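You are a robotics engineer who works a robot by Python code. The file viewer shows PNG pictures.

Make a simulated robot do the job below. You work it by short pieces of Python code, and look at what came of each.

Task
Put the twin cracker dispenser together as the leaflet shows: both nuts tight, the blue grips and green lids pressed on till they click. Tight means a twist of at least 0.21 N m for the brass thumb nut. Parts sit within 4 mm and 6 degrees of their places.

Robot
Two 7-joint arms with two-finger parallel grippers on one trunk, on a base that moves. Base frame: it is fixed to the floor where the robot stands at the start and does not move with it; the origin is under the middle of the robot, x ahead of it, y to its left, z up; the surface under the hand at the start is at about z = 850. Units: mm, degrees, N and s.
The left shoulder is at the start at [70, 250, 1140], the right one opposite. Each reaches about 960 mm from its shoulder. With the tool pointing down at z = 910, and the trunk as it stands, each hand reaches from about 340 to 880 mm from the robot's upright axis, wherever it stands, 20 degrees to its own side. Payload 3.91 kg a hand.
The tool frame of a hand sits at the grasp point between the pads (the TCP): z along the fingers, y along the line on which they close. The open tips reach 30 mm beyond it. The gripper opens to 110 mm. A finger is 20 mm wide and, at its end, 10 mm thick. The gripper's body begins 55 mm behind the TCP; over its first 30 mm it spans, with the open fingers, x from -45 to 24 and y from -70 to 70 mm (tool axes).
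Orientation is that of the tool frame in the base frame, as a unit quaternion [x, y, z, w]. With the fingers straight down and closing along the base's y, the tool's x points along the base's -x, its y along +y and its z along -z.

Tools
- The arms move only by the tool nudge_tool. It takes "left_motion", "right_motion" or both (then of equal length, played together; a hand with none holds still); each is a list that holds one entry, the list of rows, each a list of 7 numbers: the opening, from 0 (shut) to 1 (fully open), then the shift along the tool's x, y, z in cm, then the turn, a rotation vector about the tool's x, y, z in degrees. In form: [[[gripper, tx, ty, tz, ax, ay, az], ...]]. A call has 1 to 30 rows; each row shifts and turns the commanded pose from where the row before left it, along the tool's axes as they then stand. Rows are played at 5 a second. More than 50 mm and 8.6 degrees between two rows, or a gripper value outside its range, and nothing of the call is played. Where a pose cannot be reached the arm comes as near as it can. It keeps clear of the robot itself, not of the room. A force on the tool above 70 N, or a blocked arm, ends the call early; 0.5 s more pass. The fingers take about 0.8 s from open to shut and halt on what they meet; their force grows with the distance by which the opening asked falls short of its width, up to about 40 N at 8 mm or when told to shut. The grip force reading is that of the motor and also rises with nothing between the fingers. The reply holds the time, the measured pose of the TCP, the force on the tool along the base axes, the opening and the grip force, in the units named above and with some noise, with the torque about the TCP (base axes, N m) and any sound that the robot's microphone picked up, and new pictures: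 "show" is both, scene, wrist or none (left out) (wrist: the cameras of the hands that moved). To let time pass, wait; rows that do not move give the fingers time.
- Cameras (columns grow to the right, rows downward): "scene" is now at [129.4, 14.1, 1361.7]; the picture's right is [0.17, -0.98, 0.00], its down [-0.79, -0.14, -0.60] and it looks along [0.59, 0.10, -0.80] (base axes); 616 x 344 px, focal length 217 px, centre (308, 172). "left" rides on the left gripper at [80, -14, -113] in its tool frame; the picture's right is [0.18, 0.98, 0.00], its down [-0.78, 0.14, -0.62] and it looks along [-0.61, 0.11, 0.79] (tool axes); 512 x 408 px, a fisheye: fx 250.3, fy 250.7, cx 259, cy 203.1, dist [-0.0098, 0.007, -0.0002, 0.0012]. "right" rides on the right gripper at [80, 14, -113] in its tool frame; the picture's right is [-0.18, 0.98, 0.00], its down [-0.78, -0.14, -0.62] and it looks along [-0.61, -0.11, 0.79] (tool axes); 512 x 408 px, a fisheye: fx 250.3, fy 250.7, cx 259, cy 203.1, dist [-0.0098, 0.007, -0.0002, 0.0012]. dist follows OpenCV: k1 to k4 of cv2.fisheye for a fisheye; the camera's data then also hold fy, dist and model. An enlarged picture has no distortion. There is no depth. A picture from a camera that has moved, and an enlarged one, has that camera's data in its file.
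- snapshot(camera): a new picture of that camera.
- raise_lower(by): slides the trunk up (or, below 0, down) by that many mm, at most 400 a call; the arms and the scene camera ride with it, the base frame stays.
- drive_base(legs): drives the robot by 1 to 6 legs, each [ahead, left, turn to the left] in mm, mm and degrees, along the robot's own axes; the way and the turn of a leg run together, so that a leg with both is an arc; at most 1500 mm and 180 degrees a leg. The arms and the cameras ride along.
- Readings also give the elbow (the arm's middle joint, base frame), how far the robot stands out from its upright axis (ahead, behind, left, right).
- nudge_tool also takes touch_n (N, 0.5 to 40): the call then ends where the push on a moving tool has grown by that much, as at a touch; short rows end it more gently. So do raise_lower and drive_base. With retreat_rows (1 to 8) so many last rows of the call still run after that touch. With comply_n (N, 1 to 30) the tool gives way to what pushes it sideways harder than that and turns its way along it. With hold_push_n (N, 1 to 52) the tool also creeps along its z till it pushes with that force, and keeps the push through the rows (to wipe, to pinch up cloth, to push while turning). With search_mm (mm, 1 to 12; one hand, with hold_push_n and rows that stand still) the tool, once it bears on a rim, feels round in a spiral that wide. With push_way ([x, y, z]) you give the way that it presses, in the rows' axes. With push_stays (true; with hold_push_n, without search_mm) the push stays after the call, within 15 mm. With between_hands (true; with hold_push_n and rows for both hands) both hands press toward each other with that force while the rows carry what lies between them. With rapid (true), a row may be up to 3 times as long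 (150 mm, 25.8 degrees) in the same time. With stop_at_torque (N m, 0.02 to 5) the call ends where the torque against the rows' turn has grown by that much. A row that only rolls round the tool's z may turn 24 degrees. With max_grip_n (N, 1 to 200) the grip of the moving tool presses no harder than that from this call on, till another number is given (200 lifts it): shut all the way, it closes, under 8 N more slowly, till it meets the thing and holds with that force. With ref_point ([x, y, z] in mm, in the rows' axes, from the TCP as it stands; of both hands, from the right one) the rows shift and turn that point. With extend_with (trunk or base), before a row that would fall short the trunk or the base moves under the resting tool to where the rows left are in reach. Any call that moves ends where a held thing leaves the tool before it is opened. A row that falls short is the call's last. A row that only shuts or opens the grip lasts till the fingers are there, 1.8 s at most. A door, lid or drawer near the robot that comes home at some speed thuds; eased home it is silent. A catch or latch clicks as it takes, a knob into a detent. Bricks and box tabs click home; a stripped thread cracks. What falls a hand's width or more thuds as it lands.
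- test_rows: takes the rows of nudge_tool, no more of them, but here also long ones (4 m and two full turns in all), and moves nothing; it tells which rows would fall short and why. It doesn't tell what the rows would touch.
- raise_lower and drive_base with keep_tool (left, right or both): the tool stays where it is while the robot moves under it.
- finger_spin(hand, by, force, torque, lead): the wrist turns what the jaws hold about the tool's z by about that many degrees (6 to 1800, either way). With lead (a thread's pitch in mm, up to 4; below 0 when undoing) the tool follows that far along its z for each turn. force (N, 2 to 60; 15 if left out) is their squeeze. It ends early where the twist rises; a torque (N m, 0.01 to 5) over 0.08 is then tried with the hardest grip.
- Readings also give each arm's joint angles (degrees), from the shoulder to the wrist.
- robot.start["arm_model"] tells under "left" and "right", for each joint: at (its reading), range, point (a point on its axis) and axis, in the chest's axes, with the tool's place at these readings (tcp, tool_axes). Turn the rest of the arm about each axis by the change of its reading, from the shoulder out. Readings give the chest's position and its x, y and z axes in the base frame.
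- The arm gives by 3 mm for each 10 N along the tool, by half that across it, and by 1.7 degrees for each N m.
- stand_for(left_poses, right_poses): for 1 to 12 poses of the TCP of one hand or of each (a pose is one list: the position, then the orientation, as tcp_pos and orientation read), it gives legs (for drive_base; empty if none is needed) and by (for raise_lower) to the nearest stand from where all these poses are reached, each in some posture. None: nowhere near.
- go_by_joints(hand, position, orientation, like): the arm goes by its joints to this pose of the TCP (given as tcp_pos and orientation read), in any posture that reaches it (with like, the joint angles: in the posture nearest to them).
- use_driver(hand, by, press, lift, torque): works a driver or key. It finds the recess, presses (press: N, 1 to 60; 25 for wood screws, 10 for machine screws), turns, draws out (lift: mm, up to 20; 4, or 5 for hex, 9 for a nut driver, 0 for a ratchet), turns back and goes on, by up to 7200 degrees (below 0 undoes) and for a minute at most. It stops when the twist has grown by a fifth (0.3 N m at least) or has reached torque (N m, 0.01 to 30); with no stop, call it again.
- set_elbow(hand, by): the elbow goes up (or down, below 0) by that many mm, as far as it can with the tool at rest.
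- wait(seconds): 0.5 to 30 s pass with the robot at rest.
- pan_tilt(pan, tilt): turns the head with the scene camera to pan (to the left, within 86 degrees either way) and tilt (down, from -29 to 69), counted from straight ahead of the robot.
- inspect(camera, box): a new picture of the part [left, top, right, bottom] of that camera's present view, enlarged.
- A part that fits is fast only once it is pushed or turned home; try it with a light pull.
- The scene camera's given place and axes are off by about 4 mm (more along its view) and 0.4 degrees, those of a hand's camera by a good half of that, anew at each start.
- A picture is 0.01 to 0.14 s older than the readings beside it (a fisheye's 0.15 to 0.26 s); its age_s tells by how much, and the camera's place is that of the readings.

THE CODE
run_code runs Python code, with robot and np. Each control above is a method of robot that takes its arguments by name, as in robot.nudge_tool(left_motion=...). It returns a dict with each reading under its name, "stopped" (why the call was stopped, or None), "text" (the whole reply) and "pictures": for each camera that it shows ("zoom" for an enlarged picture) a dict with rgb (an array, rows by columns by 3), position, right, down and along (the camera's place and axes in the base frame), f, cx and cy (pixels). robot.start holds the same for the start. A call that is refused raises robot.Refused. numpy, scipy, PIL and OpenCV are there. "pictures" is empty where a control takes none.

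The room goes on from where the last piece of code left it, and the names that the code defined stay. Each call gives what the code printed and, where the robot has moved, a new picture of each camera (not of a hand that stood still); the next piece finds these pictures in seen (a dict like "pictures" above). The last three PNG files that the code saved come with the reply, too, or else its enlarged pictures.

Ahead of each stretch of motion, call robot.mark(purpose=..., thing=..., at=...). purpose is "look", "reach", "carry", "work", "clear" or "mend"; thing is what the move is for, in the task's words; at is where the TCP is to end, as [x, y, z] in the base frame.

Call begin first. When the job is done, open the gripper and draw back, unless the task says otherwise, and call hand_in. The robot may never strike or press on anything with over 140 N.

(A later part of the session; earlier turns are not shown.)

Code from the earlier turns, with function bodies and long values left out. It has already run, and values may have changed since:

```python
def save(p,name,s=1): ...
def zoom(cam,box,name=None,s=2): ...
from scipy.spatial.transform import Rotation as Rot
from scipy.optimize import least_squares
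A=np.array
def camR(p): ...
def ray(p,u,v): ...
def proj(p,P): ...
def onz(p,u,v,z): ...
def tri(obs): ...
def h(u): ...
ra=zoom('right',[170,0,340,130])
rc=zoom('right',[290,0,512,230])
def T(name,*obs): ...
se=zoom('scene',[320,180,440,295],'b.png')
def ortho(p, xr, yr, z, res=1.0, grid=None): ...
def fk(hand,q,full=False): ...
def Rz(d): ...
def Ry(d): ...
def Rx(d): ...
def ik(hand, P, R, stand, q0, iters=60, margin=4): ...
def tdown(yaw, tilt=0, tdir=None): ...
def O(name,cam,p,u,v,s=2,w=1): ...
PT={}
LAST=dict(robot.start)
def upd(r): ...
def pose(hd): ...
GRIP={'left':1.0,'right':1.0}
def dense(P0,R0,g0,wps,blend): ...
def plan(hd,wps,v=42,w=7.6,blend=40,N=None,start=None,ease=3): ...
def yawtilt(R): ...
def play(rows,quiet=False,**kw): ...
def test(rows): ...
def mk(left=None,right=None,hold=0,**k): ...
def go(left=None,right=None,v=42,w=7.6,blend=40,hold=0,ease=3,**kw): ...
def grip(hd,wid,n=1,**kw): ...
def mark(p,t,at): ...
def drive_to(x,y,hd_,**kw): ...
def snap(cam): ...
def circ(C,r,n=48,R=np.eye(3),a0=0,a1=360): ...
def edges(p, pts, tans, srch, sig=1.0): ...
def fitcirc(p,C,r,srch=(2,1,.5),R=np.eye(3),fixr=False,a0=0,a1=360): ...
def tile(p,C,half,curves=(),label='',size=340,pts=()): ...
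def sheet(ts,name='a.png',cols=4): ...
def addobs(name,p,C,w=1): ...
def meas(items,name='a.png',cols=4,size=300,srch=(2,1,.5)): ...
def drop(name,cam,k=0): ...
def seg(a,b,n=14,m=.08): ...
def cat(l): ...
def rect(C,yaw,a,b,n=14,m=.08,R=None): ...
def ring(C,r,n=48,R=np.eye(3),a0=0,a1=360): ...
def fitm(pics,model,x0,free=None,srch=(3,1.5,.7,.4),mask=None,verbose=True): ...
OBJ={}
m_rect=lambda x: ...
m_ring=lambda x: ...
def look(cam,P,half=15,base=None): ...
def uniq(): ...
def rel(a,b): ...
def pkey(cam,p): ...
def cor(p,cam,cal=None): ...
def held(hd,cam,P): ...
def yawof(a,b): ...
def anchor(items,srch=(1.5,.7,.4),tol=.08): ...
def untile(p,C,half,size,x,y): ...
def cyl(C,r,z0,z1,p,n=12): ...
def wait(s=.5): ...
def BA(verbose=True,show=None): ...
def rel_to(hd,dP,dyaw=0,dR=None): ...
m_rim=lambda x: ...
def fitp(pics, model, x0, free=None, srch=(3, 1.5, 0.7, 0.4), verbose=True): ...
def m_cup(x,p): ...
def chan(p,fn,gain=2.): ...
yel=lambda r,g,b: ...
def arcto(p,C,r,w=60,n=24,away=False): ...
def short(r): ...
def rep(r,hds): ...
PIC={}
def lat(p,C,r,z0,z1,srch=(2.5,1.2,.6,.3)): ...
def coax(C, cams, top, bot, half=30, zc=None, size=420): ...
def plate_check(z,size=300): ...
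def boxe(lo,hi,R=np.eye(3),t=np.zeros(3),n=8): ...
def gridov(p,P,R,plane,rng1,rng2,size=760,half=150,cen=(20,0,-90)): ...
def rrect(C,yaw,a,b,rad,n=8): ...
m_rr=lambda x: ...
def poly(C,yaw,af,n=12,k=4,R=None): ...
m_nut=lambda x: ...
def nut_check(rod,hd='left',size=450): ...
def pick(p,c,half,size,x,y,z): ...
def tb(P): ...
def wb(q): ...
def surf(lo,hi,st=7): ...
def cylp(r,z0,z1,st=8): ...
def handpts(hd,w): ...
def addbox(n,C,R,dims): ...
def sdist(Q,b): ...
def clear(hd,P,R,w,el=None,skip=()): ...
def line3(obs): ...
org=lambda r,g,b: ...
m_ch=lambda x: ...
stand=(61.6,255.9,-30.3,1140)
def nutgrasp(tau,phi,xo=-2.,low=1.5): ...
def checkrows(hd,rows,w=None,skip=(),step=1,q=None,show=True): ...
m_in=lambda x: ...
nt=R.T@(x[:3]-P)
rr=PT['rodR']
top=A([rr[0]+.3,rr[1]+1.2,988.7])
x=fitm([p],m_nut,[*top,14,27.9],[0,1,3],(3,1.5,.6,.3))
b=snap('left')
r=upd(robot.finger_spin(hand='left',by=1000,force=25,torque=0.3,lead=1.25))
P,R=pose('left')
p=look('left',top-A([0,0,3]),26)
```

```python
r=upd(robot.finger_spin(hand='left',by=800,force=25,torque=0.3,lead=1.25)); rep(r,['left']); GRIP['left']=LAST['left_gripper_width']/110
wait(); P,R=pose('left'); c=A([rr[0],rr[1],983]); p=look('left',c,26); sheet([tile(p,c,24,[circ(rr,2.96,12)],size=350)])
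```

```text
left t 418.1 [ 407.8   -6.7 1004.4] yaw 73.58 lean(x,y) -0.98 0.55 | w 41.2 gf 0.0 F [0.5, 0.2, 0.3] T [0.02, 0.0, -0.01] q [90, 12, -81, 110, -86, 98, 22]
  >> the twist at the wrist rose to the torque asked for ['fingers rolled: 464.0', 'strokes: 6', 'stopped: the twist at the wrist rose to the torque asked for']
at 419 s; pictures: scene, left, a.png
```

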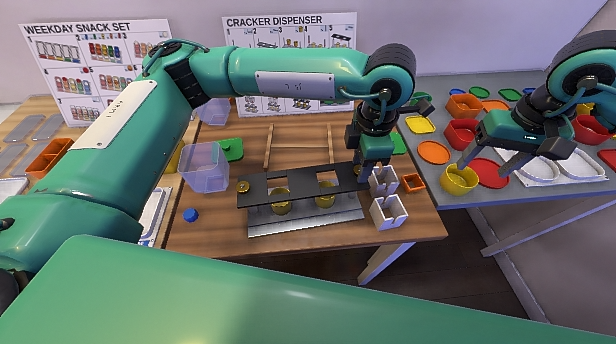

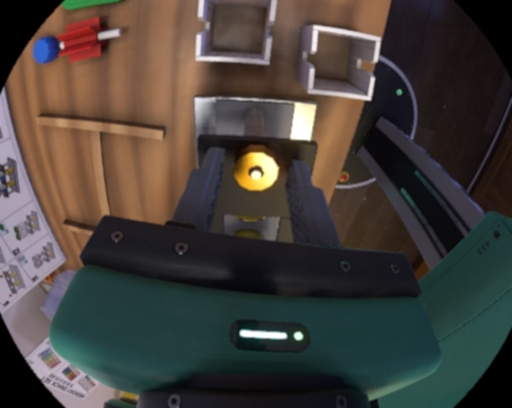

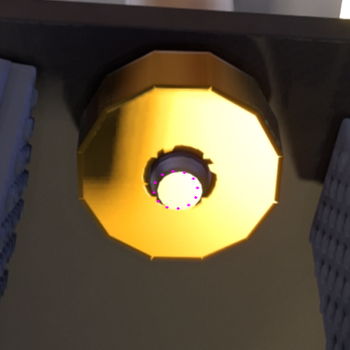

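```python
anchor([('left','rodR'),('scene','rodL')],srch=(2,1,.5,.3)); BA(False)
rc_=(PT['rodL']+PT['rodR'])/2; ry=yawof(PT['rodL'],PT['rodR']); dvr=Rz(ry)@A([1.,0,0]); print(rc_,ry)
ts=[]
for n,s_ in(('qA',1),('qB',-1)):
    c=A([*(rc_+s_*55.9*dvr)[:2],967.7]); p=look('scene',c,40); x=fitm([p],m_rect,[*c,ry-90,46,46],[0,1,3,4,5],(3,1.5,.7,.4)); OBJ[n]=x; print(x[:3]-c); ts.append(tile(p,c,38,[m_rect(x)[0]],n,330))
p=look('scene',rc_-A([0,0,19]),150); x=fitm([p],m_rect,[*rc_[:2],967.7,ry-90,80,285.2],[0,1,2,3],(2,1,.5))
c=OBJ['chuteN'][:3]; ps=[look('right',c,45),look('scene',c,45)]
xn=fitm(ps,lambda x:rrect(x[:3],x[3],x[4],x[4],4),[*c[:2],881.5,-7.3,47.5],None,(1.5,.7,.4)); OBJ['chuteN']=xn; ts+=[tile(p,c,38,[rrect(xn[:3],xn[3],xn[4],xn[4],4)[0]],'N',330) for p in ps]
sheet(ts)
cF=A([955.6,249.8,881.5]); res=[]
for side in(180,0):
  for tau in(0,8,16):
    for rho in(0,4,7):
        for dy in(0,-8):
            for offl in(0,5):
                hdg=-25.4+dy; R=Rz(hdg)@Rx(-rho)@Rz(-hdg)@tdown(hdg+side,tau,hdg); P=cF+Rz(hdg)@A([0,offl,-2.5])-R[:,2]*24
                w_=62+2*offl; c=[]
                for up in(0,40,80): c+=clear('left',P+A([0,0,up])-R[:,2]*0,R,w_,A([620,540,1110.]),skip=['chuteF','foot'])[:2]
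                res.append((sorted(c)[0],side,tau,rho,dy,offl))
for r_ in sorted(res,key=lambda x:-x[0][0])[:14]: print(r_)
```

```text
left rodR [-0.58  0.28] r 2.99 e 0.01 
scene rodL [ 0.42 -0.15] r 2.96 e 0.01 
[430.99 119.45 986.76] 79.97407619228757
fit [441.36 174.41 967.7  -10.34  45.98  44.83] med err 0.01
[ 0.64 -0.09  0.  ]
fit [421.29  65.44 967.7  -10.39  46.06  43.68] med err 0.01
[0.03 1.04 0.  ]
fit [430.83 119.98 968.93 -10.48  80.   285.2 ] med err 0.09
fit [ 386.62 -179.7   882.62   -7.41   43.51] med err 0.05
((8.0, 'body', 'leaf'), 0, 8, 7, 0, 5)
((7.2, 'body', 'leaf'), 0, 8, 7, -8, 5)
((4.1, 'body', 'leaf'), 0, 0, 7, 0, 5)
((3.7, 'body', 'leaf'), 0, 8, 4, 0, 5)
((3.7, 'body', 'leaf'), 0, 8, 7, 0, 0)
((3.3, 'cam', 'wall'), 180, 0, 7, 0, 5)
((2.9, 'body', 'leaf'), 0, 8, 4, -8, 5)
((2.7, 'body', 'leaf'), 0, 8, 7, -8, 0)
((2.6, 'body', 'leaf'), 0, 0, 7, -8, 5)
((1.2, 'body', 'leaf'), 0, 0, 7, -8, 0)
((1.0, 'body', 'hopF'), 180, 8, 7, 0, 5)
((0.7, 'body', 'hopF'), 180, 8, 7, 0, 0)
((0.6, 'body', 'leaf'), 180, 0, 4, -8, 5)
((0.6, 'body', 'hopF'), 180, 8, 4, 0, 5)
at 419 s; pictures: a.png
```

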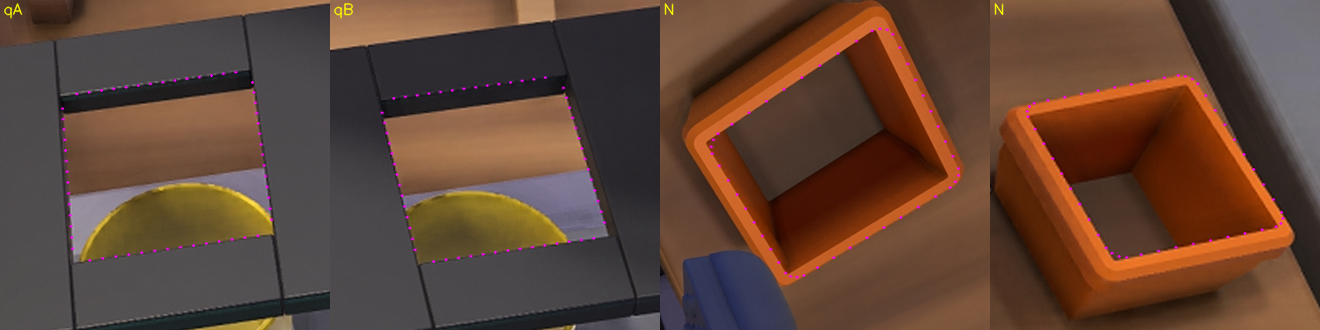

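```python
res=[]
def chutegrasp(tau,rho,offl,dep=11):
    hdg=-25.4; R=Rz(hdg)@Rx(-rho)@Rz(-hdg)@tdown(hdg+180,tau,hdg); return cF+Rz(hdg)@A([0,offl,-dep])-R[:,2]*30,R
for tau in(2,4,6):
    for rho in(9,11,13):
        for offl in(0,3):
            P,R=chutegrasp(tau,rho,offl); c=[]; q,e,el=ik('left',P,R,stand,[80,35,-85,45,-95,80,10],100)
            for up in(0,30,60,90,130): c+=clear('left',P-R[:,2]*up,R,62+2*offl,el,skip=['chuteF','foot'])[:2]
            res.append((sorted(c)[:2],tau,rho,offl,e))
for r_ in sorted(res,key=lambda x:-x[0][0][0])[:6]: print(r_)
ps=[look('right',xn[:3],45),look('scene',xn[:3],45),cor(ra,'right')]
xn=fitm(ps,lambda x:rect(x[:3],x[3],x[4],x[4],m=.12),[386.5,-181,882,-7.4,41],None,(1.5,.7,.4)); OBJ['chuteN']=xn
sheet([tile(p,xn[:3],36,[rect(xn[:3],xn[3],xn[4],xn[4])[0]],'N',280) for p in ps])
```

```text
([(8.8, 'cam', 'wall'), (9.0, 'cam', 'wall')], 2, 9, 0, 0.1)
([(7.6, 'body', 'leaf2'), (7.8, 'body', 'leaf2')], 2, 9, 3, 0.1)
([(6.9, 'body', 'hopF'), (8.3, 'body', 'leaf2')], 4, 9, 3, 0.1)
([(6.7, 'body', 'hopF'), (11.0, 'body', 'leaf')], 4, 9, 0, 0.1)
([(3.9, 'body', 'leaf2'), (4.1, 'body', 'leaf2')], 4, 11, 0, 0.1)
([(3.6, 'body', 'hopF'), (4.7, 'body', 'leaf2')], 6, 11, 0, 0.1)
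fit [ 386.48 -180.67  879.61   -7.37   41.02] med err 0.05
at 419 s; pictures: a.png
```

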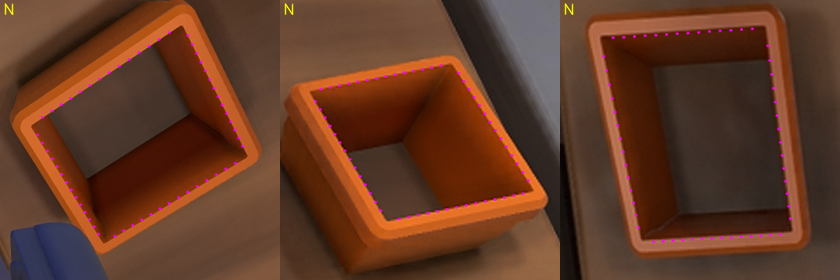

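```python
Pc,Rc=chutegrasp(2.5,9,.5); P,R=pose('left'); Pl=Pc-Rc[:,2]*125; tn=A([386.3,-180.5,902.5])
rows=mk(left=[(P+A([0,0,70]),None,None,30),(A([720,190,1120]),tdown(135),60/110),(Pl+A([-25,8,75]),Rc,62/110,45),(Pl,)],right=[(tn+A([0,0,90]),tdown(-97.4),64/110),(tn+A([0,0,35]),)],blend=60)
o=checkrows('left',rows['left'],skip=['disp']); t=test(rows); print(t)
if 'every row' in t and min(x[0] for x in o)>5:
    mark('reach','orange chutes',Pl); r=play(rows); wait(); print(LAST['left_elbow'],clear('left',*pose('left'),62,A(LAST['left_elbow']))[:4])
    m_o=lambda x:rrect(x[:3],x[3],x[4],x[4],4); m_i=lambda x:rect(x[:3],x[3],x[4],x[4],m=.12)
    p=look('left',cF,42); xc=fitm([p,PIC['chuteF'][0]],m_i,[*cF[:2],880,-25.4,41],[0,1,3],(2,1,.5)); ts=[tile(p,cF,40,[m_i(xc)[0]],size=350)]
    p=look('right',xn[:3],42); xn2=fitm([p],m_i,xn,[0,1,3],(2,1,.5)); ts.append(tile(p,xn[:3],40,[m_i(xn2)[0]],size=350)); sheet(ts)
```

```text
min clearance [(10.3, 19, ('body', 'leaf2'), 0.2), (12.9, 18, ('body', 'leaf2'), 0.0), (22.3, 17, ('body', 'leaf2'), 0.0), (40.7, 16, ('cam', 'wall'), 0.1)] ik 0.2
every row is in reach
left t 423.6 [ 959.1  278.1 1023.2] yaw 154.89 lean(x,y) -1.53 -9.06 | w 61.4 gf 0.0 F [-0.6, -0.6, -0.4] T [-0.01, 0.04, 0.0] q [94, 41, -85, 45, -85, 94, 9]
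right t 423.6 [ 387.  -181.2  937.1] yaw -97.29 lean(x,y) 0.15 -0.17 | w 64.8 gf 0.1 F [0.1, -0.5, 0.2] T [0.03, 0.0, -0.01] q [84, 51, -85, 119, -94, 92, -45]
[642.5, 496.5, 1163.5] [(8.5, 'body', 'leaf2'), (13.5, 'cam', 'wall'), (24.6, 'finger', 'leaf2'), (34.4, 'body', 'leaf')]
fit [954.75 250.15 880.   -25.32  41.  ] med err 0.06
fit [ 385.21 -180.79  879.61   -7.31   41.02] med err 0.01
at 424 s; pictures: scene, right, left, a.png
```

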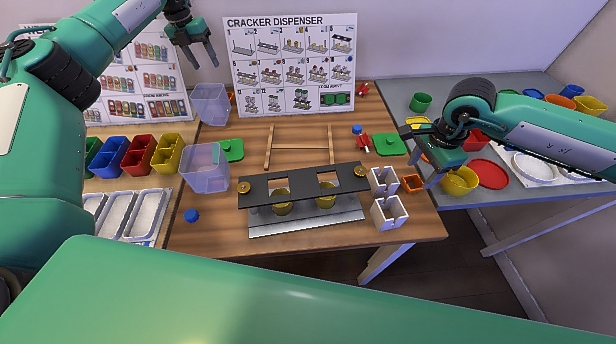

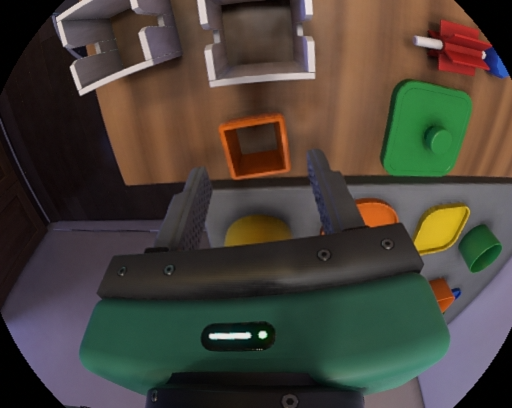

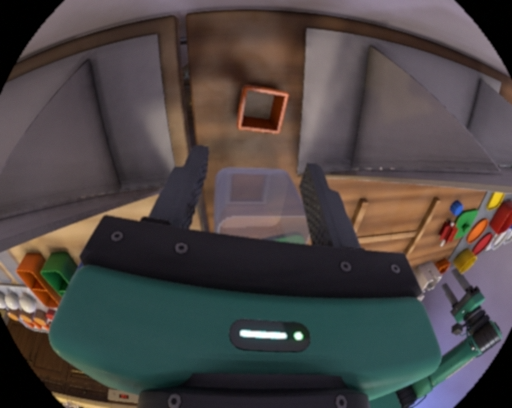

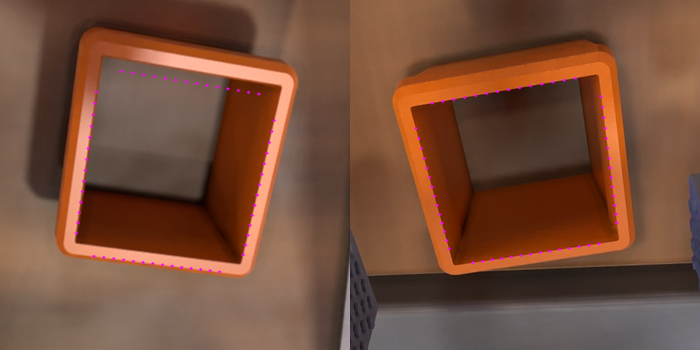

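```python
cF=A([956.6,249.3,881.5]); Pc,Rc=chutegrasp(2.5,9,.5); tn=A([385.4,-180.8,902.3])
rows=mk(left=[(Pc-Rc[:,2]*100+A([0,-1.5,0]),Rc,62/110),(Pc,)],right=[(tn,tdown(-97.3),62/110)],v=5,w=2,ease=1,blend=10); o=checkrows('left',rows['left'],skip=['chuteF'])
mark('reach','orange chutes',Pc); r=play(rows,touch_n=3)
if not r['stopped']:
    r=play({'left':[[0,0,0,0,0,0,0]],'right':[[0,0,0,0,0,0,0]]},max_grip_n=18)
    ts=[]
    for hd,c in(('left',cF),('right',xn[:3])):
        p=look(hd,c,45); ts.append(tile(p,c,45,size=380))
    sheet(ts)
```

```text
min clearance [(8.8, 25, ('cam', 'wall'), 0.0), (8.9, 23, ('cam', 'wall'), 0.0), (8.9, 24, ('cam', 'wall'), 0.0), (9.0, 0, ('body', 'leaf2'), 0.2)] ik 0.2
left t 429.7 [957.5 254.8 899.7] yaw 154.89 lean(x,y) -1.53 -9.06 | w 61.4 gf 0.0 F [0.2, -0.3, 1.0] T [-0.02, -0.01, -0.02] q [84, 39, -85, 43, -86, 83, 9]
right t 429.7 [ 384.1 -181.5  901.6] yaw -97.22 lean(x,y) -0.26 -0.23 | w 63.0 gf 0.1 F [-1.2, 0.4, -0.2] T [0.0, -0.01, 0.04] q [80, 51, -87, 119, -97, 89, -45]
left t 431.1 [958.6 253.8 899.8] yaw 154.86 lean(x,y) -1.54 -9.64 | w 47.8 gf 15.2 F [0.3, 0.6, 2.0] T [0.04, -0.03, 0.02] q [84, 39, -85, 43, -86, 83, 9]
right t 431.1 [ 384.  -181.7  901.8] yaw -97.38 lean(x,y) -0.41 -0.05 | w 48.2 gf 15.3 F [-0.3, -0.2, -0.1] T [0.03, 0.01, -0.02] q [80, 51, -87, 118, -97, 90, -45]
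at 431 s; pictures: scene, right, left, a.png
```

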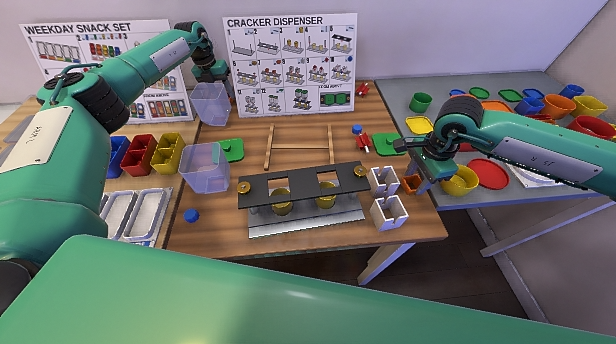

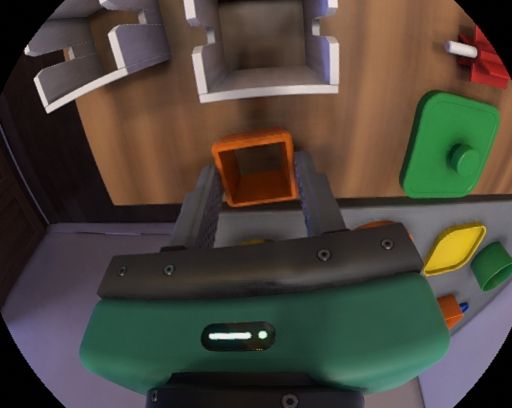

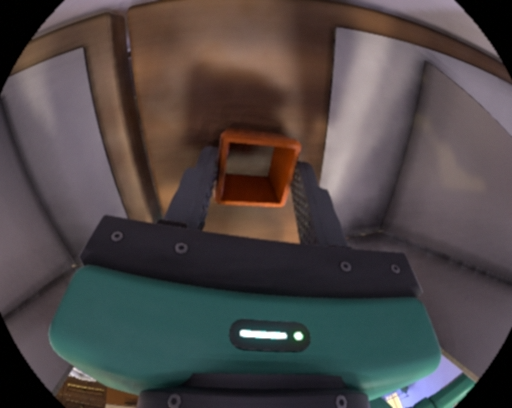

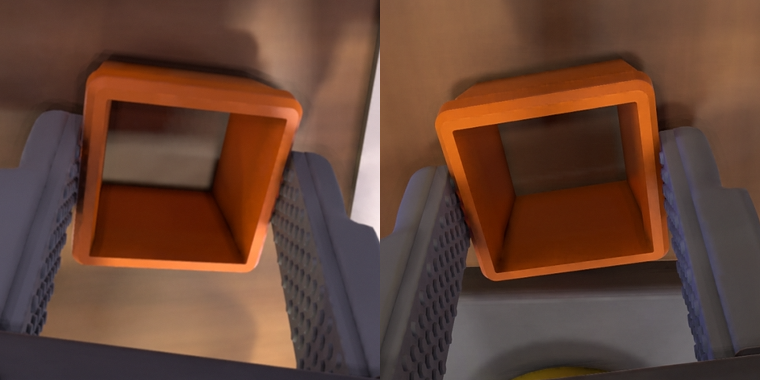

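```python
PR,RR=pose('right'); p=look('right',xn[:3],45)
m_ci=lambda x:cat([rect(x[:3],x[3],x[4],x[4],m=.12)])
xr=fitm([p],m_ci,[384.3,-180.8,879.8,-7.4,41],[0,1,2,3],(2,1,.5)); cr=RR.T@(xr[:3]-PR); print('right chute top in tool',cr)
P,R=pose('left')
r1=plan('left',[(P-R[:,2]*130+A([0,-2,0]),)],v=16,ease=2); checkrows('left',r1,w=49,skip=['chuteF'])
r2=plan('right',[(PR+A([0,0,125]),)],N=len(r1),v=16,ease=2)
qB=A([*(A([430.9,119.7,0])-55.9*Rz(79.6)@A([1.,0,0]))[:2],968.6]); qA=A([*(A([430.9,119.7,0])+55.9*Rz(79.6)@A([1.,0,0]))[:2],968.6]); print(qA,qB)
mark('carry','orange chutes',qB+A([0,0,55])); r=play({'left':r1,'right':r2},quiet=True)
Rt=Rz(-10.4-xr[3])@RR; Pt=qB+A([0,0,28+4])-Rt@cr
P,R=pose('left'); PR,RR=pose('right')
rows=mk(left=[(P+A([-25,8,75]),None,None,40),(A([720,250,1110]),tdown(120,2.5,-60)),(A([600,260,1080]),tdown(79.6,2.5,-100.4))],right=[(Pt+A([-8,-70,45]),Rt),(Pt+A([0,0,20]),),(Pt,)],blend=50)
o=checkrows('left',rows['left'],w=49,skip=['disp']); r=play(rows); wait()
P,R=pose('right'); c=P+R@cr; ts=[]
for cam in('right','scene'):
    p=look(cam,qB+A([0,0,15]),50); ts.append(tile(p,qB+A([0,0,15]),48,[rect(qB,-10.4,46,46)[0],rect(c,-10.4,41,41)[0]],cam,450))
P,R=pose('left'); c=P+R@A([0,0,20]); p=look('left',c,45); ts.append(tile(p,c,45,size=450)); sheet(ts)
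```

```text
fit [ 383.75 -180.75  880.46   -7.35   41.  ] med err 0.01
right chute top in tool [ 0.95 -0.22 21.34]
min clearance [(8.2, 0, ('cam', 'wall'), 0.2), (8.4, 1, ('cam', 'wall'), 0.2), (8.6, 2, ('cam', 'wall'), 0.2), (8.8, 3, ('cam', 'wall'), 0.2)] ik 0.2
[440.99 174.68 968.6 ] [420.81  64.72 968.6 ]
min clearance [(13.1, 0, ('body', 'leaf2'), 0.1), (23.1, 1, ('cam', 'wall'), 0.0), (45.9, 2, ('cam', 'wall'), 0.0), (77.3, 14, ('finger', 'hopN'), 0.0)] ik 0.2
left t 437.5 [ 599.8  260.3 1079.3] yaw 79.61 lean(x,y) -0.38 -2.41 | w 47.8 gf 15.0 F [0.2, 0.6, -0.9] T [-0.03, -0.01, 0.04] q [101, 61, -81, 122, -75, 100, -7]
right t 437.5 [ 421.2   63.3 1022.5] yaw -100.23 lean(x,y) -0.22 0.26 | w 48.2 gf 15.1 F [-0.2, -0.2, 0.7] T [-0.04, -0.04, -0.01] q [95, 18, -83, 118, -82, 95, -9]
at 438 s; pictures: scene, right, left, a.png
```

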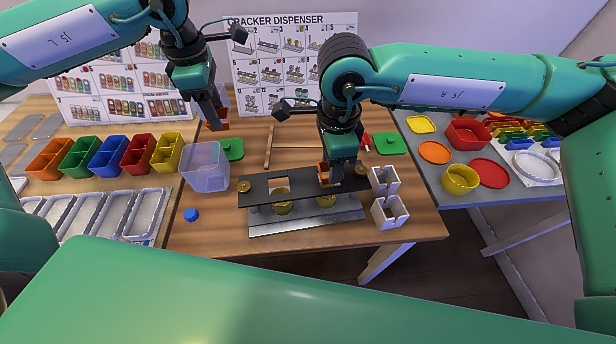

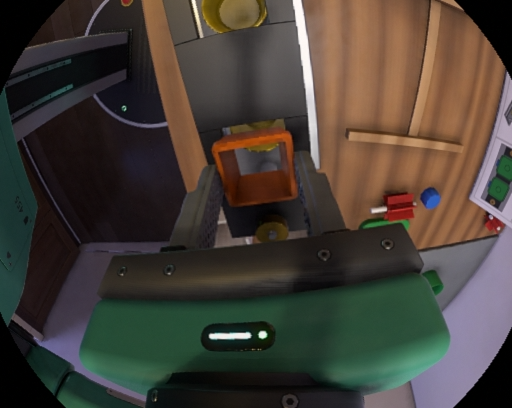

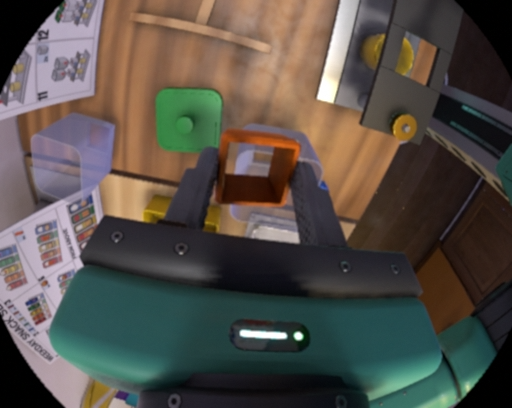

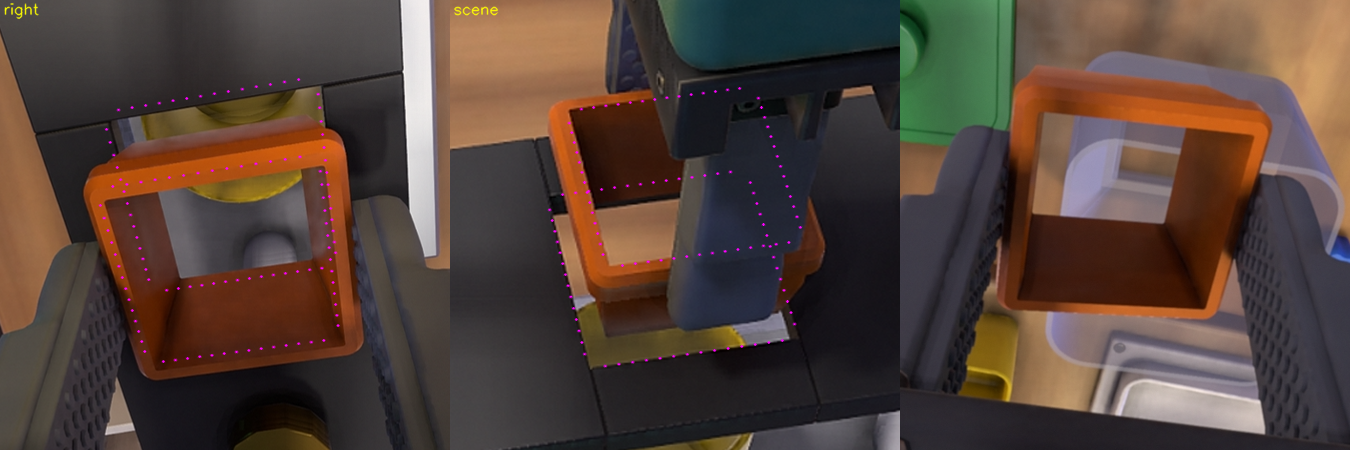

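```python
PR,RR=pose('right'); c=PR+RR@cr; p=look('right',qB+A([0,0,15]),50); cq=qB+A([0,0,15])
# chute model from the upright one
top=[(104,202),(323,166),(341,338),(159,364)]; bot=[(179,278),(309,259)]
def pnp(p,uvs,pts,x0,free):
    def f(y):
        x=x0.copy(); x[free]=y; R=Rot.from_rotvec(np.radians(x[3:6])).as_matrix()@x0R; return (proj(p,x[:3]+pts(x)@R.T)-uvs).ravel()
    s=least_squares(f,x0[free]); x=x0.copy(); x[free]=s.x; return x,np.abs(s.fun).max()
uv=A([untile(p,cq,48,450,*a) for a in top+bot]); x0R=Rz(-10.4)
pts=lambda x:A([[-20.5,20.5,0],[20.5,20.5,0],[20.5,-20.5,0],[-20.5,-20.5,0],[-x[6]/2,-x[6]/2,-x[7]],[x[6]/2,-x[6]/2,-x[7]]])
x,e=pnp(p,uv,pts,A([*c,0,0,0,32,28.]),[0,1,2,5,6,7]); print(x,e); wb_,hb_=x[6],x[7]
P,R=pose('left'); c=P+R@A([0,0,20]); p=look('left',c,45)
uv=A([untile(p,c,45,450,a-900,b) for a,b in[(1043,112),(1250,134),(1204,308),(1020,301),(1033,214),(1166,224)]])
pts=lambda x:A([[20.5,-20.5,0],[-20.5,-20.5,0],[-20.5,20.5,0],[20.5,20.5,0],[wb_/2,wb_/2,-hb_],[-wb_/2,wb_/2,-hb_]])
x,e=pnp(p,uv,pts,A([*c,0,0,0.]),[0,1,2,3,4,5]); print(x,e,'top in tool',R.T@(x[:3]-P))
Rch=Rot.from_rotvec(np.radians(x[3:6])).as_matrix()@x0R; cl=R.T@(x[:3]-P); RchT=R.T@Rch
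mark('carry','orange chute',[PR[0],PR[1],999]); r=go(right=[(PR+A([-.3,0,-4]),),(A([PR[0]-.3,PR[1],995]),)],v=5,ease=1,blend=1,touch_n=3)
```

```text
[420.61  59.89 996.09   0.     0.     0.45  32.14  28.52] 3.474611946136804
[ 598.47  259.55 1057.35   -0.6    -9.81    0.12] 2.587949872309707 top in tool [ 0.26  1.26 21.88]
right t 439.9 [420.7  62.9 996.8] yaw -100.71 lean(x,y) -0.23 0.10 | w 48.2 gf 15.4 F [0.3, 0.2, -0.3] T [0.01, -0.02, 0.02] q [93, 18, -86, 119, -85, 93, -8]
  >> stopped in row 6 (right hand): the force on the tool changed by as much as was asked; the commanded pose now lies on the row's line, as far along as the tool got ["stopped in row 6 (right hand): the force on the tool changed by as much as was asked; the commanded pose now lies on the row's line, as far along as the tool got"]
at 440 s; pictures: scene, right, 622_zoom.png, 624_zoom.png
```

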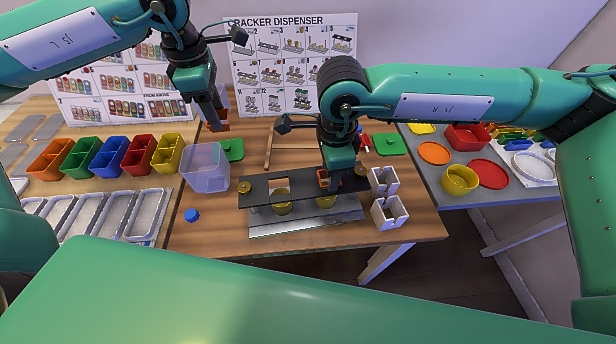

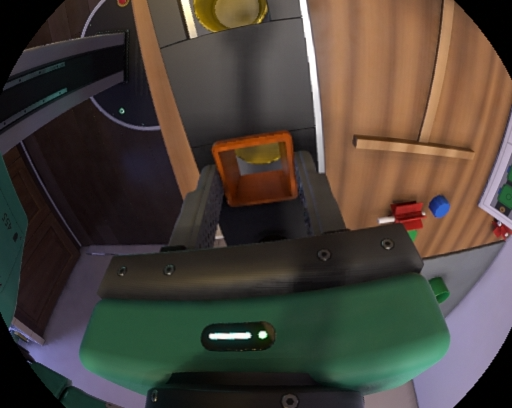

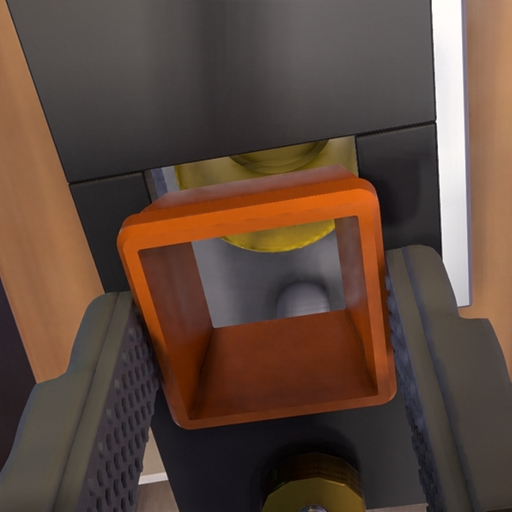

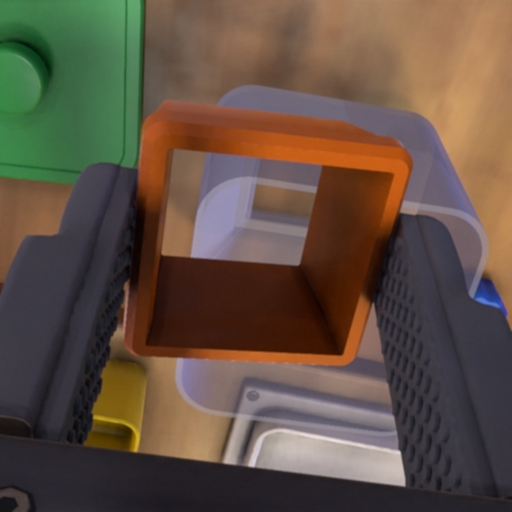

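```python
mark('clear','orange chute',pose('right')[0]+A([0,0,50])); grip('right',66,quiet=True)
rac,sec=cor(ra,'right'),cor(se,'scene')
cs=[tri([(rac,h(a),h(b)),(sec,h(c),h(d))]) for a,b,c,d in((747,319,489,126),(477,305,636,173),(477,623,661,59),(711,632,524,16))]
for X,e in cs: print(X,e)
X=A([c[0] for c in cs]); c=X.mean(0)
def m_h(x):
    R=Rz(x[3]); L=[]
    for s_ in(1,-1):
        for yy in(x[5]/2,x[5]/2-x[6]): L.append(seg(x[:3]+R@A([-x[4]/2+5,s_*yy,0]),x[:3]+R@A([x[4]/2-5,s_*yy,0]),10))
        for xx in(x[4]/2,x[4]/2-x[7]):
            for t_ in(1,-1): L.append(seg(x[:3]+R@A([s_*xx,t_*11,0]),x[:3]+R@A([s_*xx,t_*(x[5]/2-6),0]),5))
    return cat(L)
ps=[rac,sec,look('scene',c,60)]
xh=fitm(ps,m_h,[*c,-10,np.linalg.norm(X[0]-X[3]),np.linalg.norm(X[0]-X[1]),3.7,4.5],None,(1.2,.7,.4)); OBJ['housF']=xh
ts=[tile(p,xh[:3]-A([0,0,15]),55,[m_h(xh)[0]],'F',330) for p in ps[::2]]
c=onz(sec,h(477),h(277),xh[2]); ps=[sec,look('scene',c,60),cor(rc,'right')]
x2=fitm(ps,m_h,[*c,-8,*xh[4:]],[0,1,3],(3,1.5,.7,.4)); OBJ['housN']=x2
ts+=[tile(p,x2[:3]-A([0,0,15]),55,[m_h(x2)[0]],'N',330) for p in ps[:2]]; sheet(ts)
```

```text
[391.9  -62.78 913.3 ] [0.18 0.18]
[ 379.85 -118.7   915.38] [0.3 0.3]
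[ 436.33 -131.22  911.97] [0.05 0.05]
[448.06 -75.21 912.15] [0.32 0.32]
fit [413.84 -97.01 913.07 -12.17  58.07  57.8    3.69   3.9 ] med err 0.04
fit [329.08 -61.03 913.07  -7.79  58.07  57.8    3.69   3.9 ] med err 0.05
at 440 s; pictures: scene, right, a.png
```

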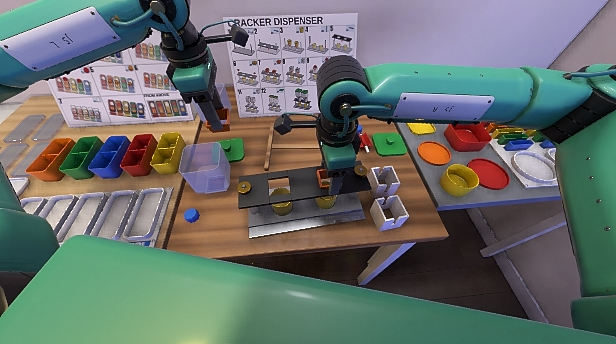

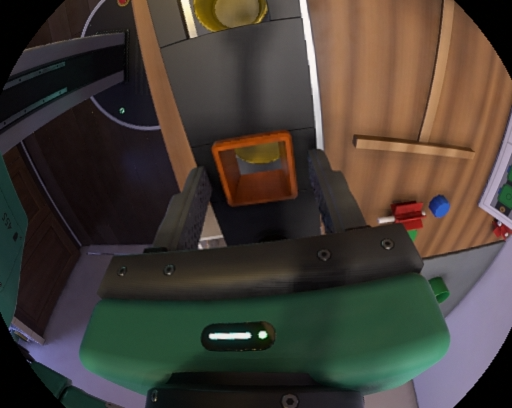

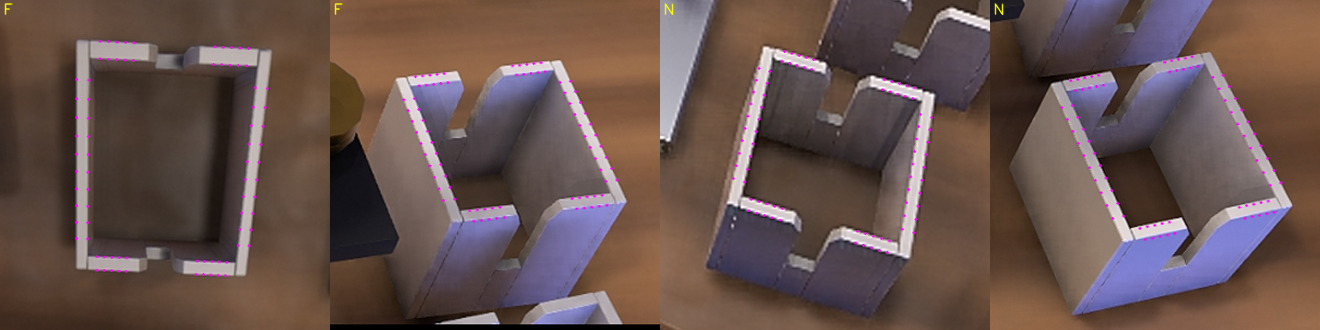

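```python
PR,RR=pose('right'); hN=OBJ['housN']; hF=OBJ['housF']
Rt=Rz(-10.4)@Ry(-2.5)@RchT.T; print(yawtilt(Rt)); Pt=qA+A([0,0,28.5+4])-Rt@cl
rows=mk(right=[(PR+A([0,0,60]),None,None,25),(A([hN[0],hN[1]-5,1045]),tdown(hN[3]),76/110,40),(A([hN[0],hN[1],975]),)],left=[(Pt+A([60,45,50]),Rt),(Pt+A([0,0,22]),),(Pt,)],blend=40)
n=len(rows['left']); rl_=plan('left',[(Pt+A([60,45,50]),Rt),(Pt+A([0,0,22]),),(Pt,)]); print(n,len(rl_))
rows['left']=[[0,0,0,0,0,0,0]]*(n+1-len(rl_))+rl_; rows['right']+=[[rows['right'][-1][0],0,0,0,0,0,0]]
print(test(rows)); mark('carry','orange chute',Pt); r=play(rows); wait()
P,R=pose('left'); c=P+R@cl; ts=[]; Rc_=R@RchT
for cam in('left','scene'):
    p=look(cam,qA+A([0,0,15]),50); ts.append(tile(p,qA+A([0,0,15]),48,[rect(qA,-10.4,46,46)[0],rect(c,0,41,41,R=Rc_)[0],rect(c-Rc_[:,2]*28.5,0,32,32,R=Rc_)[0]],cam,450))
p=look('scene',qB,50); ts.append(tile(p,qB+A([0,0,5]),45,[rect(qB+A([0,0,5]),-10.4,41,41)[0]],'B',450)); sheet(ts); print(c-qA)
```

```text
yaw 79.39 lean(x,y) -7.73 -2.24
18 8
every row is in reach
left t 445.7 [ 444.2  175.6 1021.2] yaw 79.62 lean(x,y) -7.44 -2.18 | w 47.8 gf 15.5 F [0.8, 0.1, -0.7] T [0.01, 0.01, -0.01] q [97, 43, -84, 134, -74, 88, 21]
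right t 445.7 [329.8 -60.6 973.5] yaw -7.34 lean(x,y) 0.24 0.10 | w 76.5 gf 0.1 F [-0.7, -1.2, 0.0] T [0.02, -0.02, 0.02] q [86, 43, -81, 134, -89, 96, -111]
[-1.   -0.05 31.09]
at 446 s; pictures: scene, right, left, a.png
```

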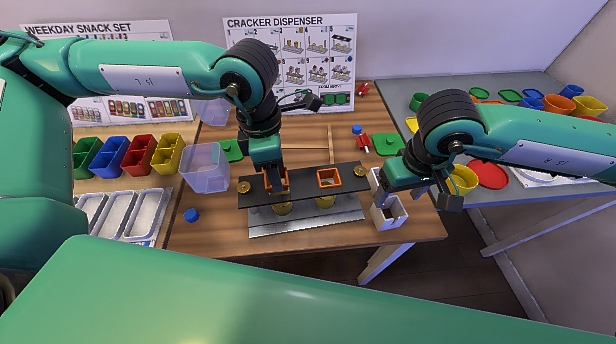

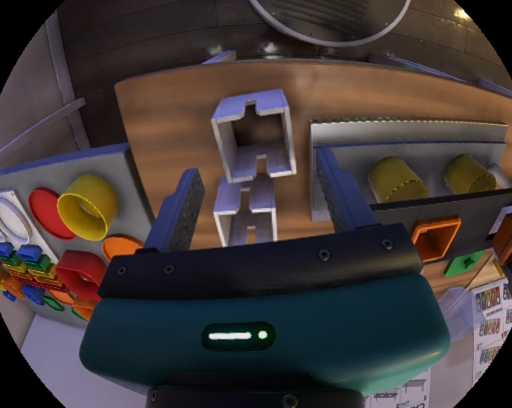

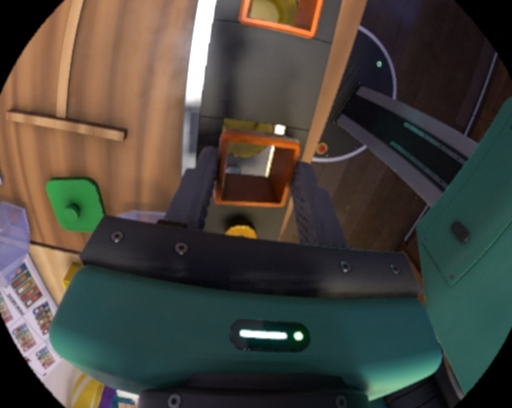

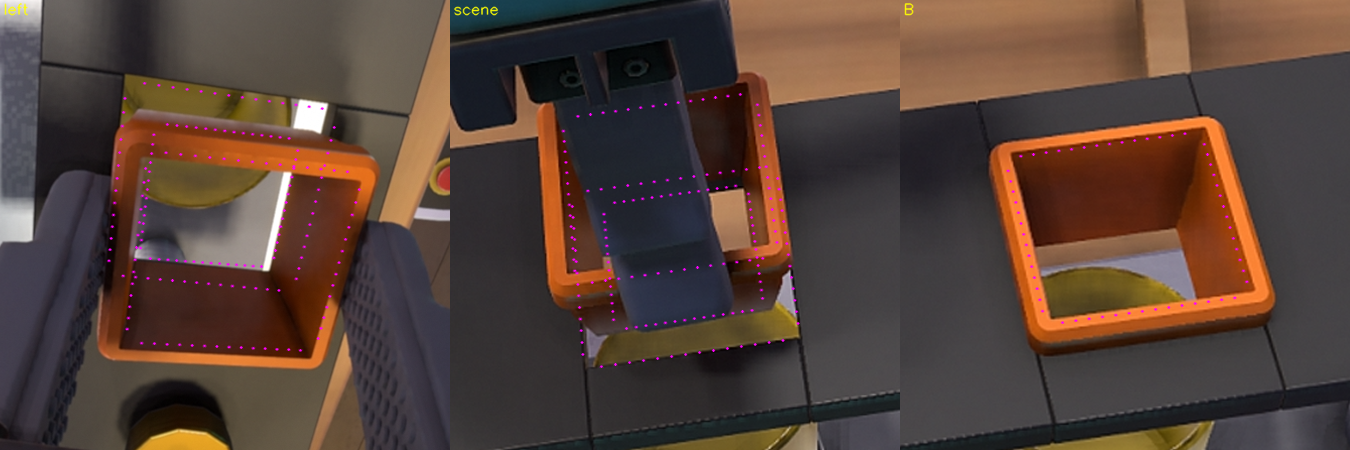

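```python
p=look('right',hN[:3],50); x2=fitm([p],m_h,hN,[0,1,3],(2.5,1.2,.6,.3)); OBJ['housN']=x2; sheet([tile(p,x2[:3],45,[m_h(x2)[0]],size=330)])
P,R=pose('left'); mark('carry','orange chute',[P[0],P[1],1002]); r=go(left=[(P+A([.5,0,-4]),),(A([P[0]+.5,P[1],996]),)],v=5,ease=1,blend=1,touch_n=3)
```

```text
fit [328.93 -62.46 913.07  -7.74  58.07  57.8    3.69   3.9 ] med err 0.02
left t 448.0 [ 444.5  175.3 1001.6] yaw 79.62 lean(x,y) -7.44 -2.18 | w 47.8 gf 15.6 F [0.4, -0.4, -1.2] T [0.01, 0.02, 0.0] q [94, 44, -86, 134, -78, 87, 21]
  >> stopped in row 6 (left hand): the force on the tool changed by as much as was asked; the commanded pose now lies on the row's line, as far along as the tool got ["stopped in row 6 (left hand): the force on the tool changed by as much as was asked; the commanded pose now lies on the row's line, as far along as the tool got"]
at 448 s; pictures: scene, left, a.png
```

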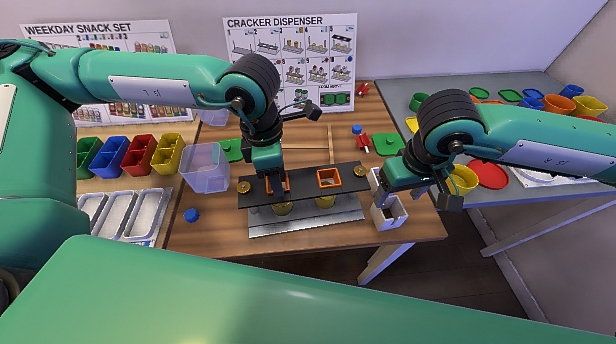

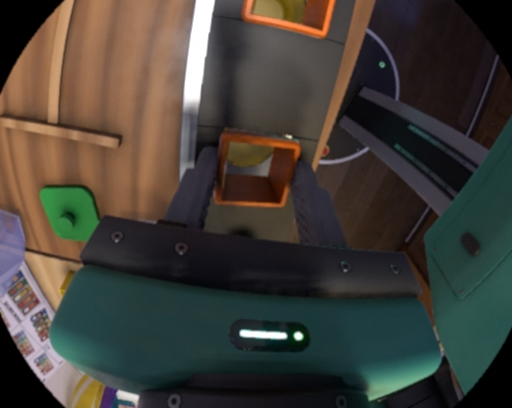

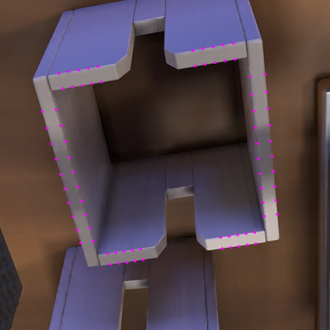

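```python
P,R=pose('left'); mark('clear','orange chute',[470,400,1070]); grip('left',66,quiet=True)
hN=OBJ['housN']; t=A([hN[0],hN[1]+.7,926])
rows=mk(left=[(P+A([0,0,60]),None,None,30),(A([470,400,1070]),tdown(35),56/110)],right=[(t,tdown(hN[3]),72/110)])
mark('reach','white housing',t); r=play(rows); r=grip('right',0,max_grip_n=25)
PR,RR=pose('right'); p=look('right',hN[:3],50); x2=fitm([p],m_h,[*PR[:2],913,*hN[3:]],[0,1,3],(2.5,1.2,.6,.3)); ch=RR.T@(x2[:3]-PR); print('in tool',ch); ts=[tile(p,x2[:3],45,[m_h(x2)[0]],size=330)]
anchor([('scene','rodL'),('scene','rodR'),('left','rodL')],srch=(2,1,.5,.3)); BA(False)
for n,q in(('A',qA),('B',qB)):
    ps=[look('scene',q,40)]+([look('left',q,40)] if n=='A' else [])
    x=fitm(ps,m_i,[*q[:2],973.5,-10.4,41],[0,1,2,3] if n=='A' else [0,1,3],(1.5,.8,.4)); OBJ['ch'+n]=x; print(x[:3]-q); ts+=[tile(p,x[:3],36,[m_i(x)[0]],n,330) for p in ps]
sheet(ts)
```

```text
left t 451.4 [ 463.6  320.1 1067.1] yaw 50.41 lean(x,y) -3.44 0.03 | w 58.7 gf 0.1 F [-0.2, 0.2, 0.7] T [-0.04, -0.02, 0.01] q [98, 68, -73, 144, -65, 100, -20]
right t 451.4 [330.3 -60.2 937.6] yaw -7.68 lean(x,y) 0.00 0.00 | w 73.2 gf 0.0 F [0.3, 1.3, -0.6] T [-0.03, -0.03, -0.01] q [82, 43, -84, 134, -94, 94, -112]
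  >> None ['left hand out of reach, approached as far as the arm can: row 7 (row 7: joint 4 at its end (1 is at the shoulder); short by 20.0 mm and 4.0 degrees)']
right t 452.4 [330.4 -60.1 937.5] yaw -7.68 lean(x,y) 0.11 -0.01 | w 57.2 gf 22.5 F [-0.2, 0.4, 1.0] T [0.02, -0.01, 0.01] q [82, 43, -84, 134, -94, 94, -112]
fit [329.13 -60.97 913.    -7.75  58.07  57.8    3.69   3.9 ] med err 0.02
in tool [ 1.2  -1.03 24.5 ]
scene rodL [ 0.52 -0.17] r 2.96 e 0.01 
scene rodR [-0.07 -0.01] r 2.96 e 0.01 
left rodL [-0.44 -1.2 ] r 3.80 e 0.06 REJECTED
fit [439.87 175.62 977.19 -10.62  41.  ] med err 0.06
[-1.12  0.94  8.59]
fit [421.58  63.36 973.5  -10.69  41.  ] med err 0.03
[ 0.77 -1.36  4.9 ]
at 452 s; pictures: scene, right, left, a.png
```

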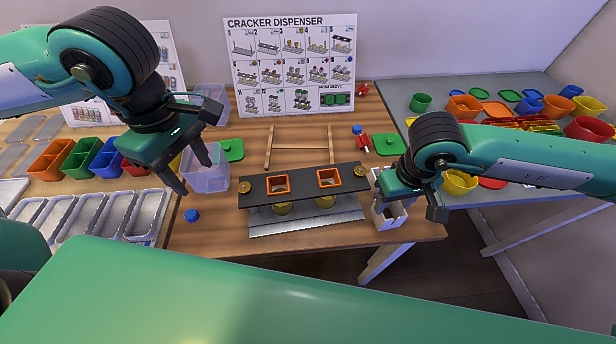

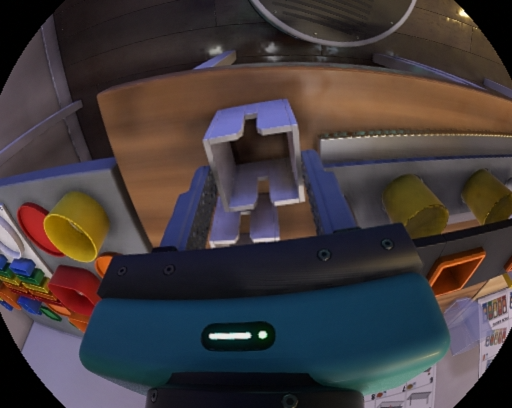

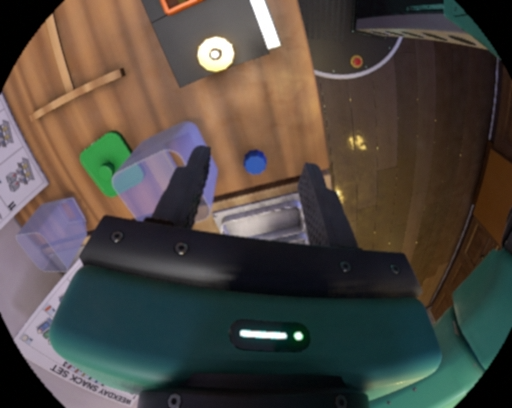

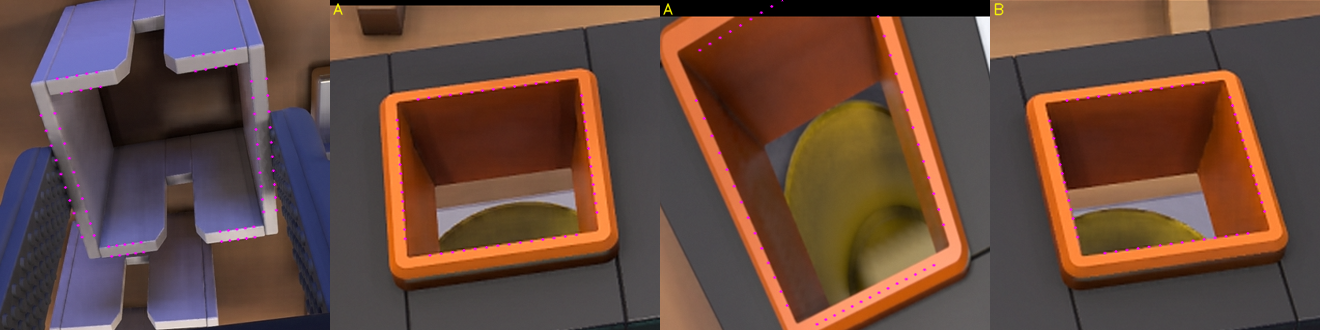

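```python
mark('mend','white housing',[329.3,-61,926]); grip('right',68,quiet=True)
rows=mk(right=[(A([329.2,-60.6,925.5]),)],left=[(A([565,395,1075]),tdown(35),56/110)]); t=test(rows); print(t)
if 'every row' in t:
    r=play(rows); r=grip('right',0,max_grip_n=25)
    PR,RR=pose('right'); p=look('right',hN[:3],50); x2=fitm([p],m_h,[*PR[:2],913,*hN[3:]],[0,1,3],(2.5,1.2,.6,.3)); ch=RR.T@(x2[:3]-PR); print('in tool',ch); ts=[tile(p,x2[:3],45,[m_h(x2)[0]],size=330)]; sheet(ts)
    for n,q in(('A',qA),('B',qB)):
        x=fitm([look('scene',q,40)],m_i,[*q[:2],974.6,-10.4,41],[0,1,3],(1.5,.8,.4)); OBJ['ch'+n]=x; print(x[:3]-q)
```

```text
every row is in reach
left t 454.8 [ 564.3  396.1 1075.3] yaw 35.06 lean(x,y) -0.15 -0.29 | w 55.6 gf 0.0 F [0.0, 0.5, 0.1] T [0.0, 0.0, -0.01] q [94, 84, -70, 134, -73, 106, -62]
right t 454.8 [327.1 -61.6 926. ] yaw -7.68 lean(x,y) -0.11 0.12 | w 68.0 gf 0.0 F [-0.1, 0.2, 0.6] T [-0.01, 0.02, 0.01] q [80, 44, -85, 134, -96, 94, -112]
right t 455.8 [327.4 -61.1 926.5] yaw -7.68 lean(x,y) -0.11 0.01 | w 56.9 gf 22.2 F [0.0, -0.9, 1.8] T [0.01, 0.07, 0.06] q [80, 43, -85, 134, -96, 94, -112]
fit [326.55 -60.89 913.    -7.54  58.07  57.8    3.69   3.9 ] med err 0.03
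in tool [ 0.84  0.09 13.5 ]
fit [441.71 175.23 974.6  -10.58  41.  ] med err 0.01
[0.72 0.55 6.  ]
fit [420.82  63.56 974.6  -10.74  41.  ] med err 0.03
[ 0.01 -1.16  6.  ]
at 456 s; pictures: scene, right, left, a.png
```

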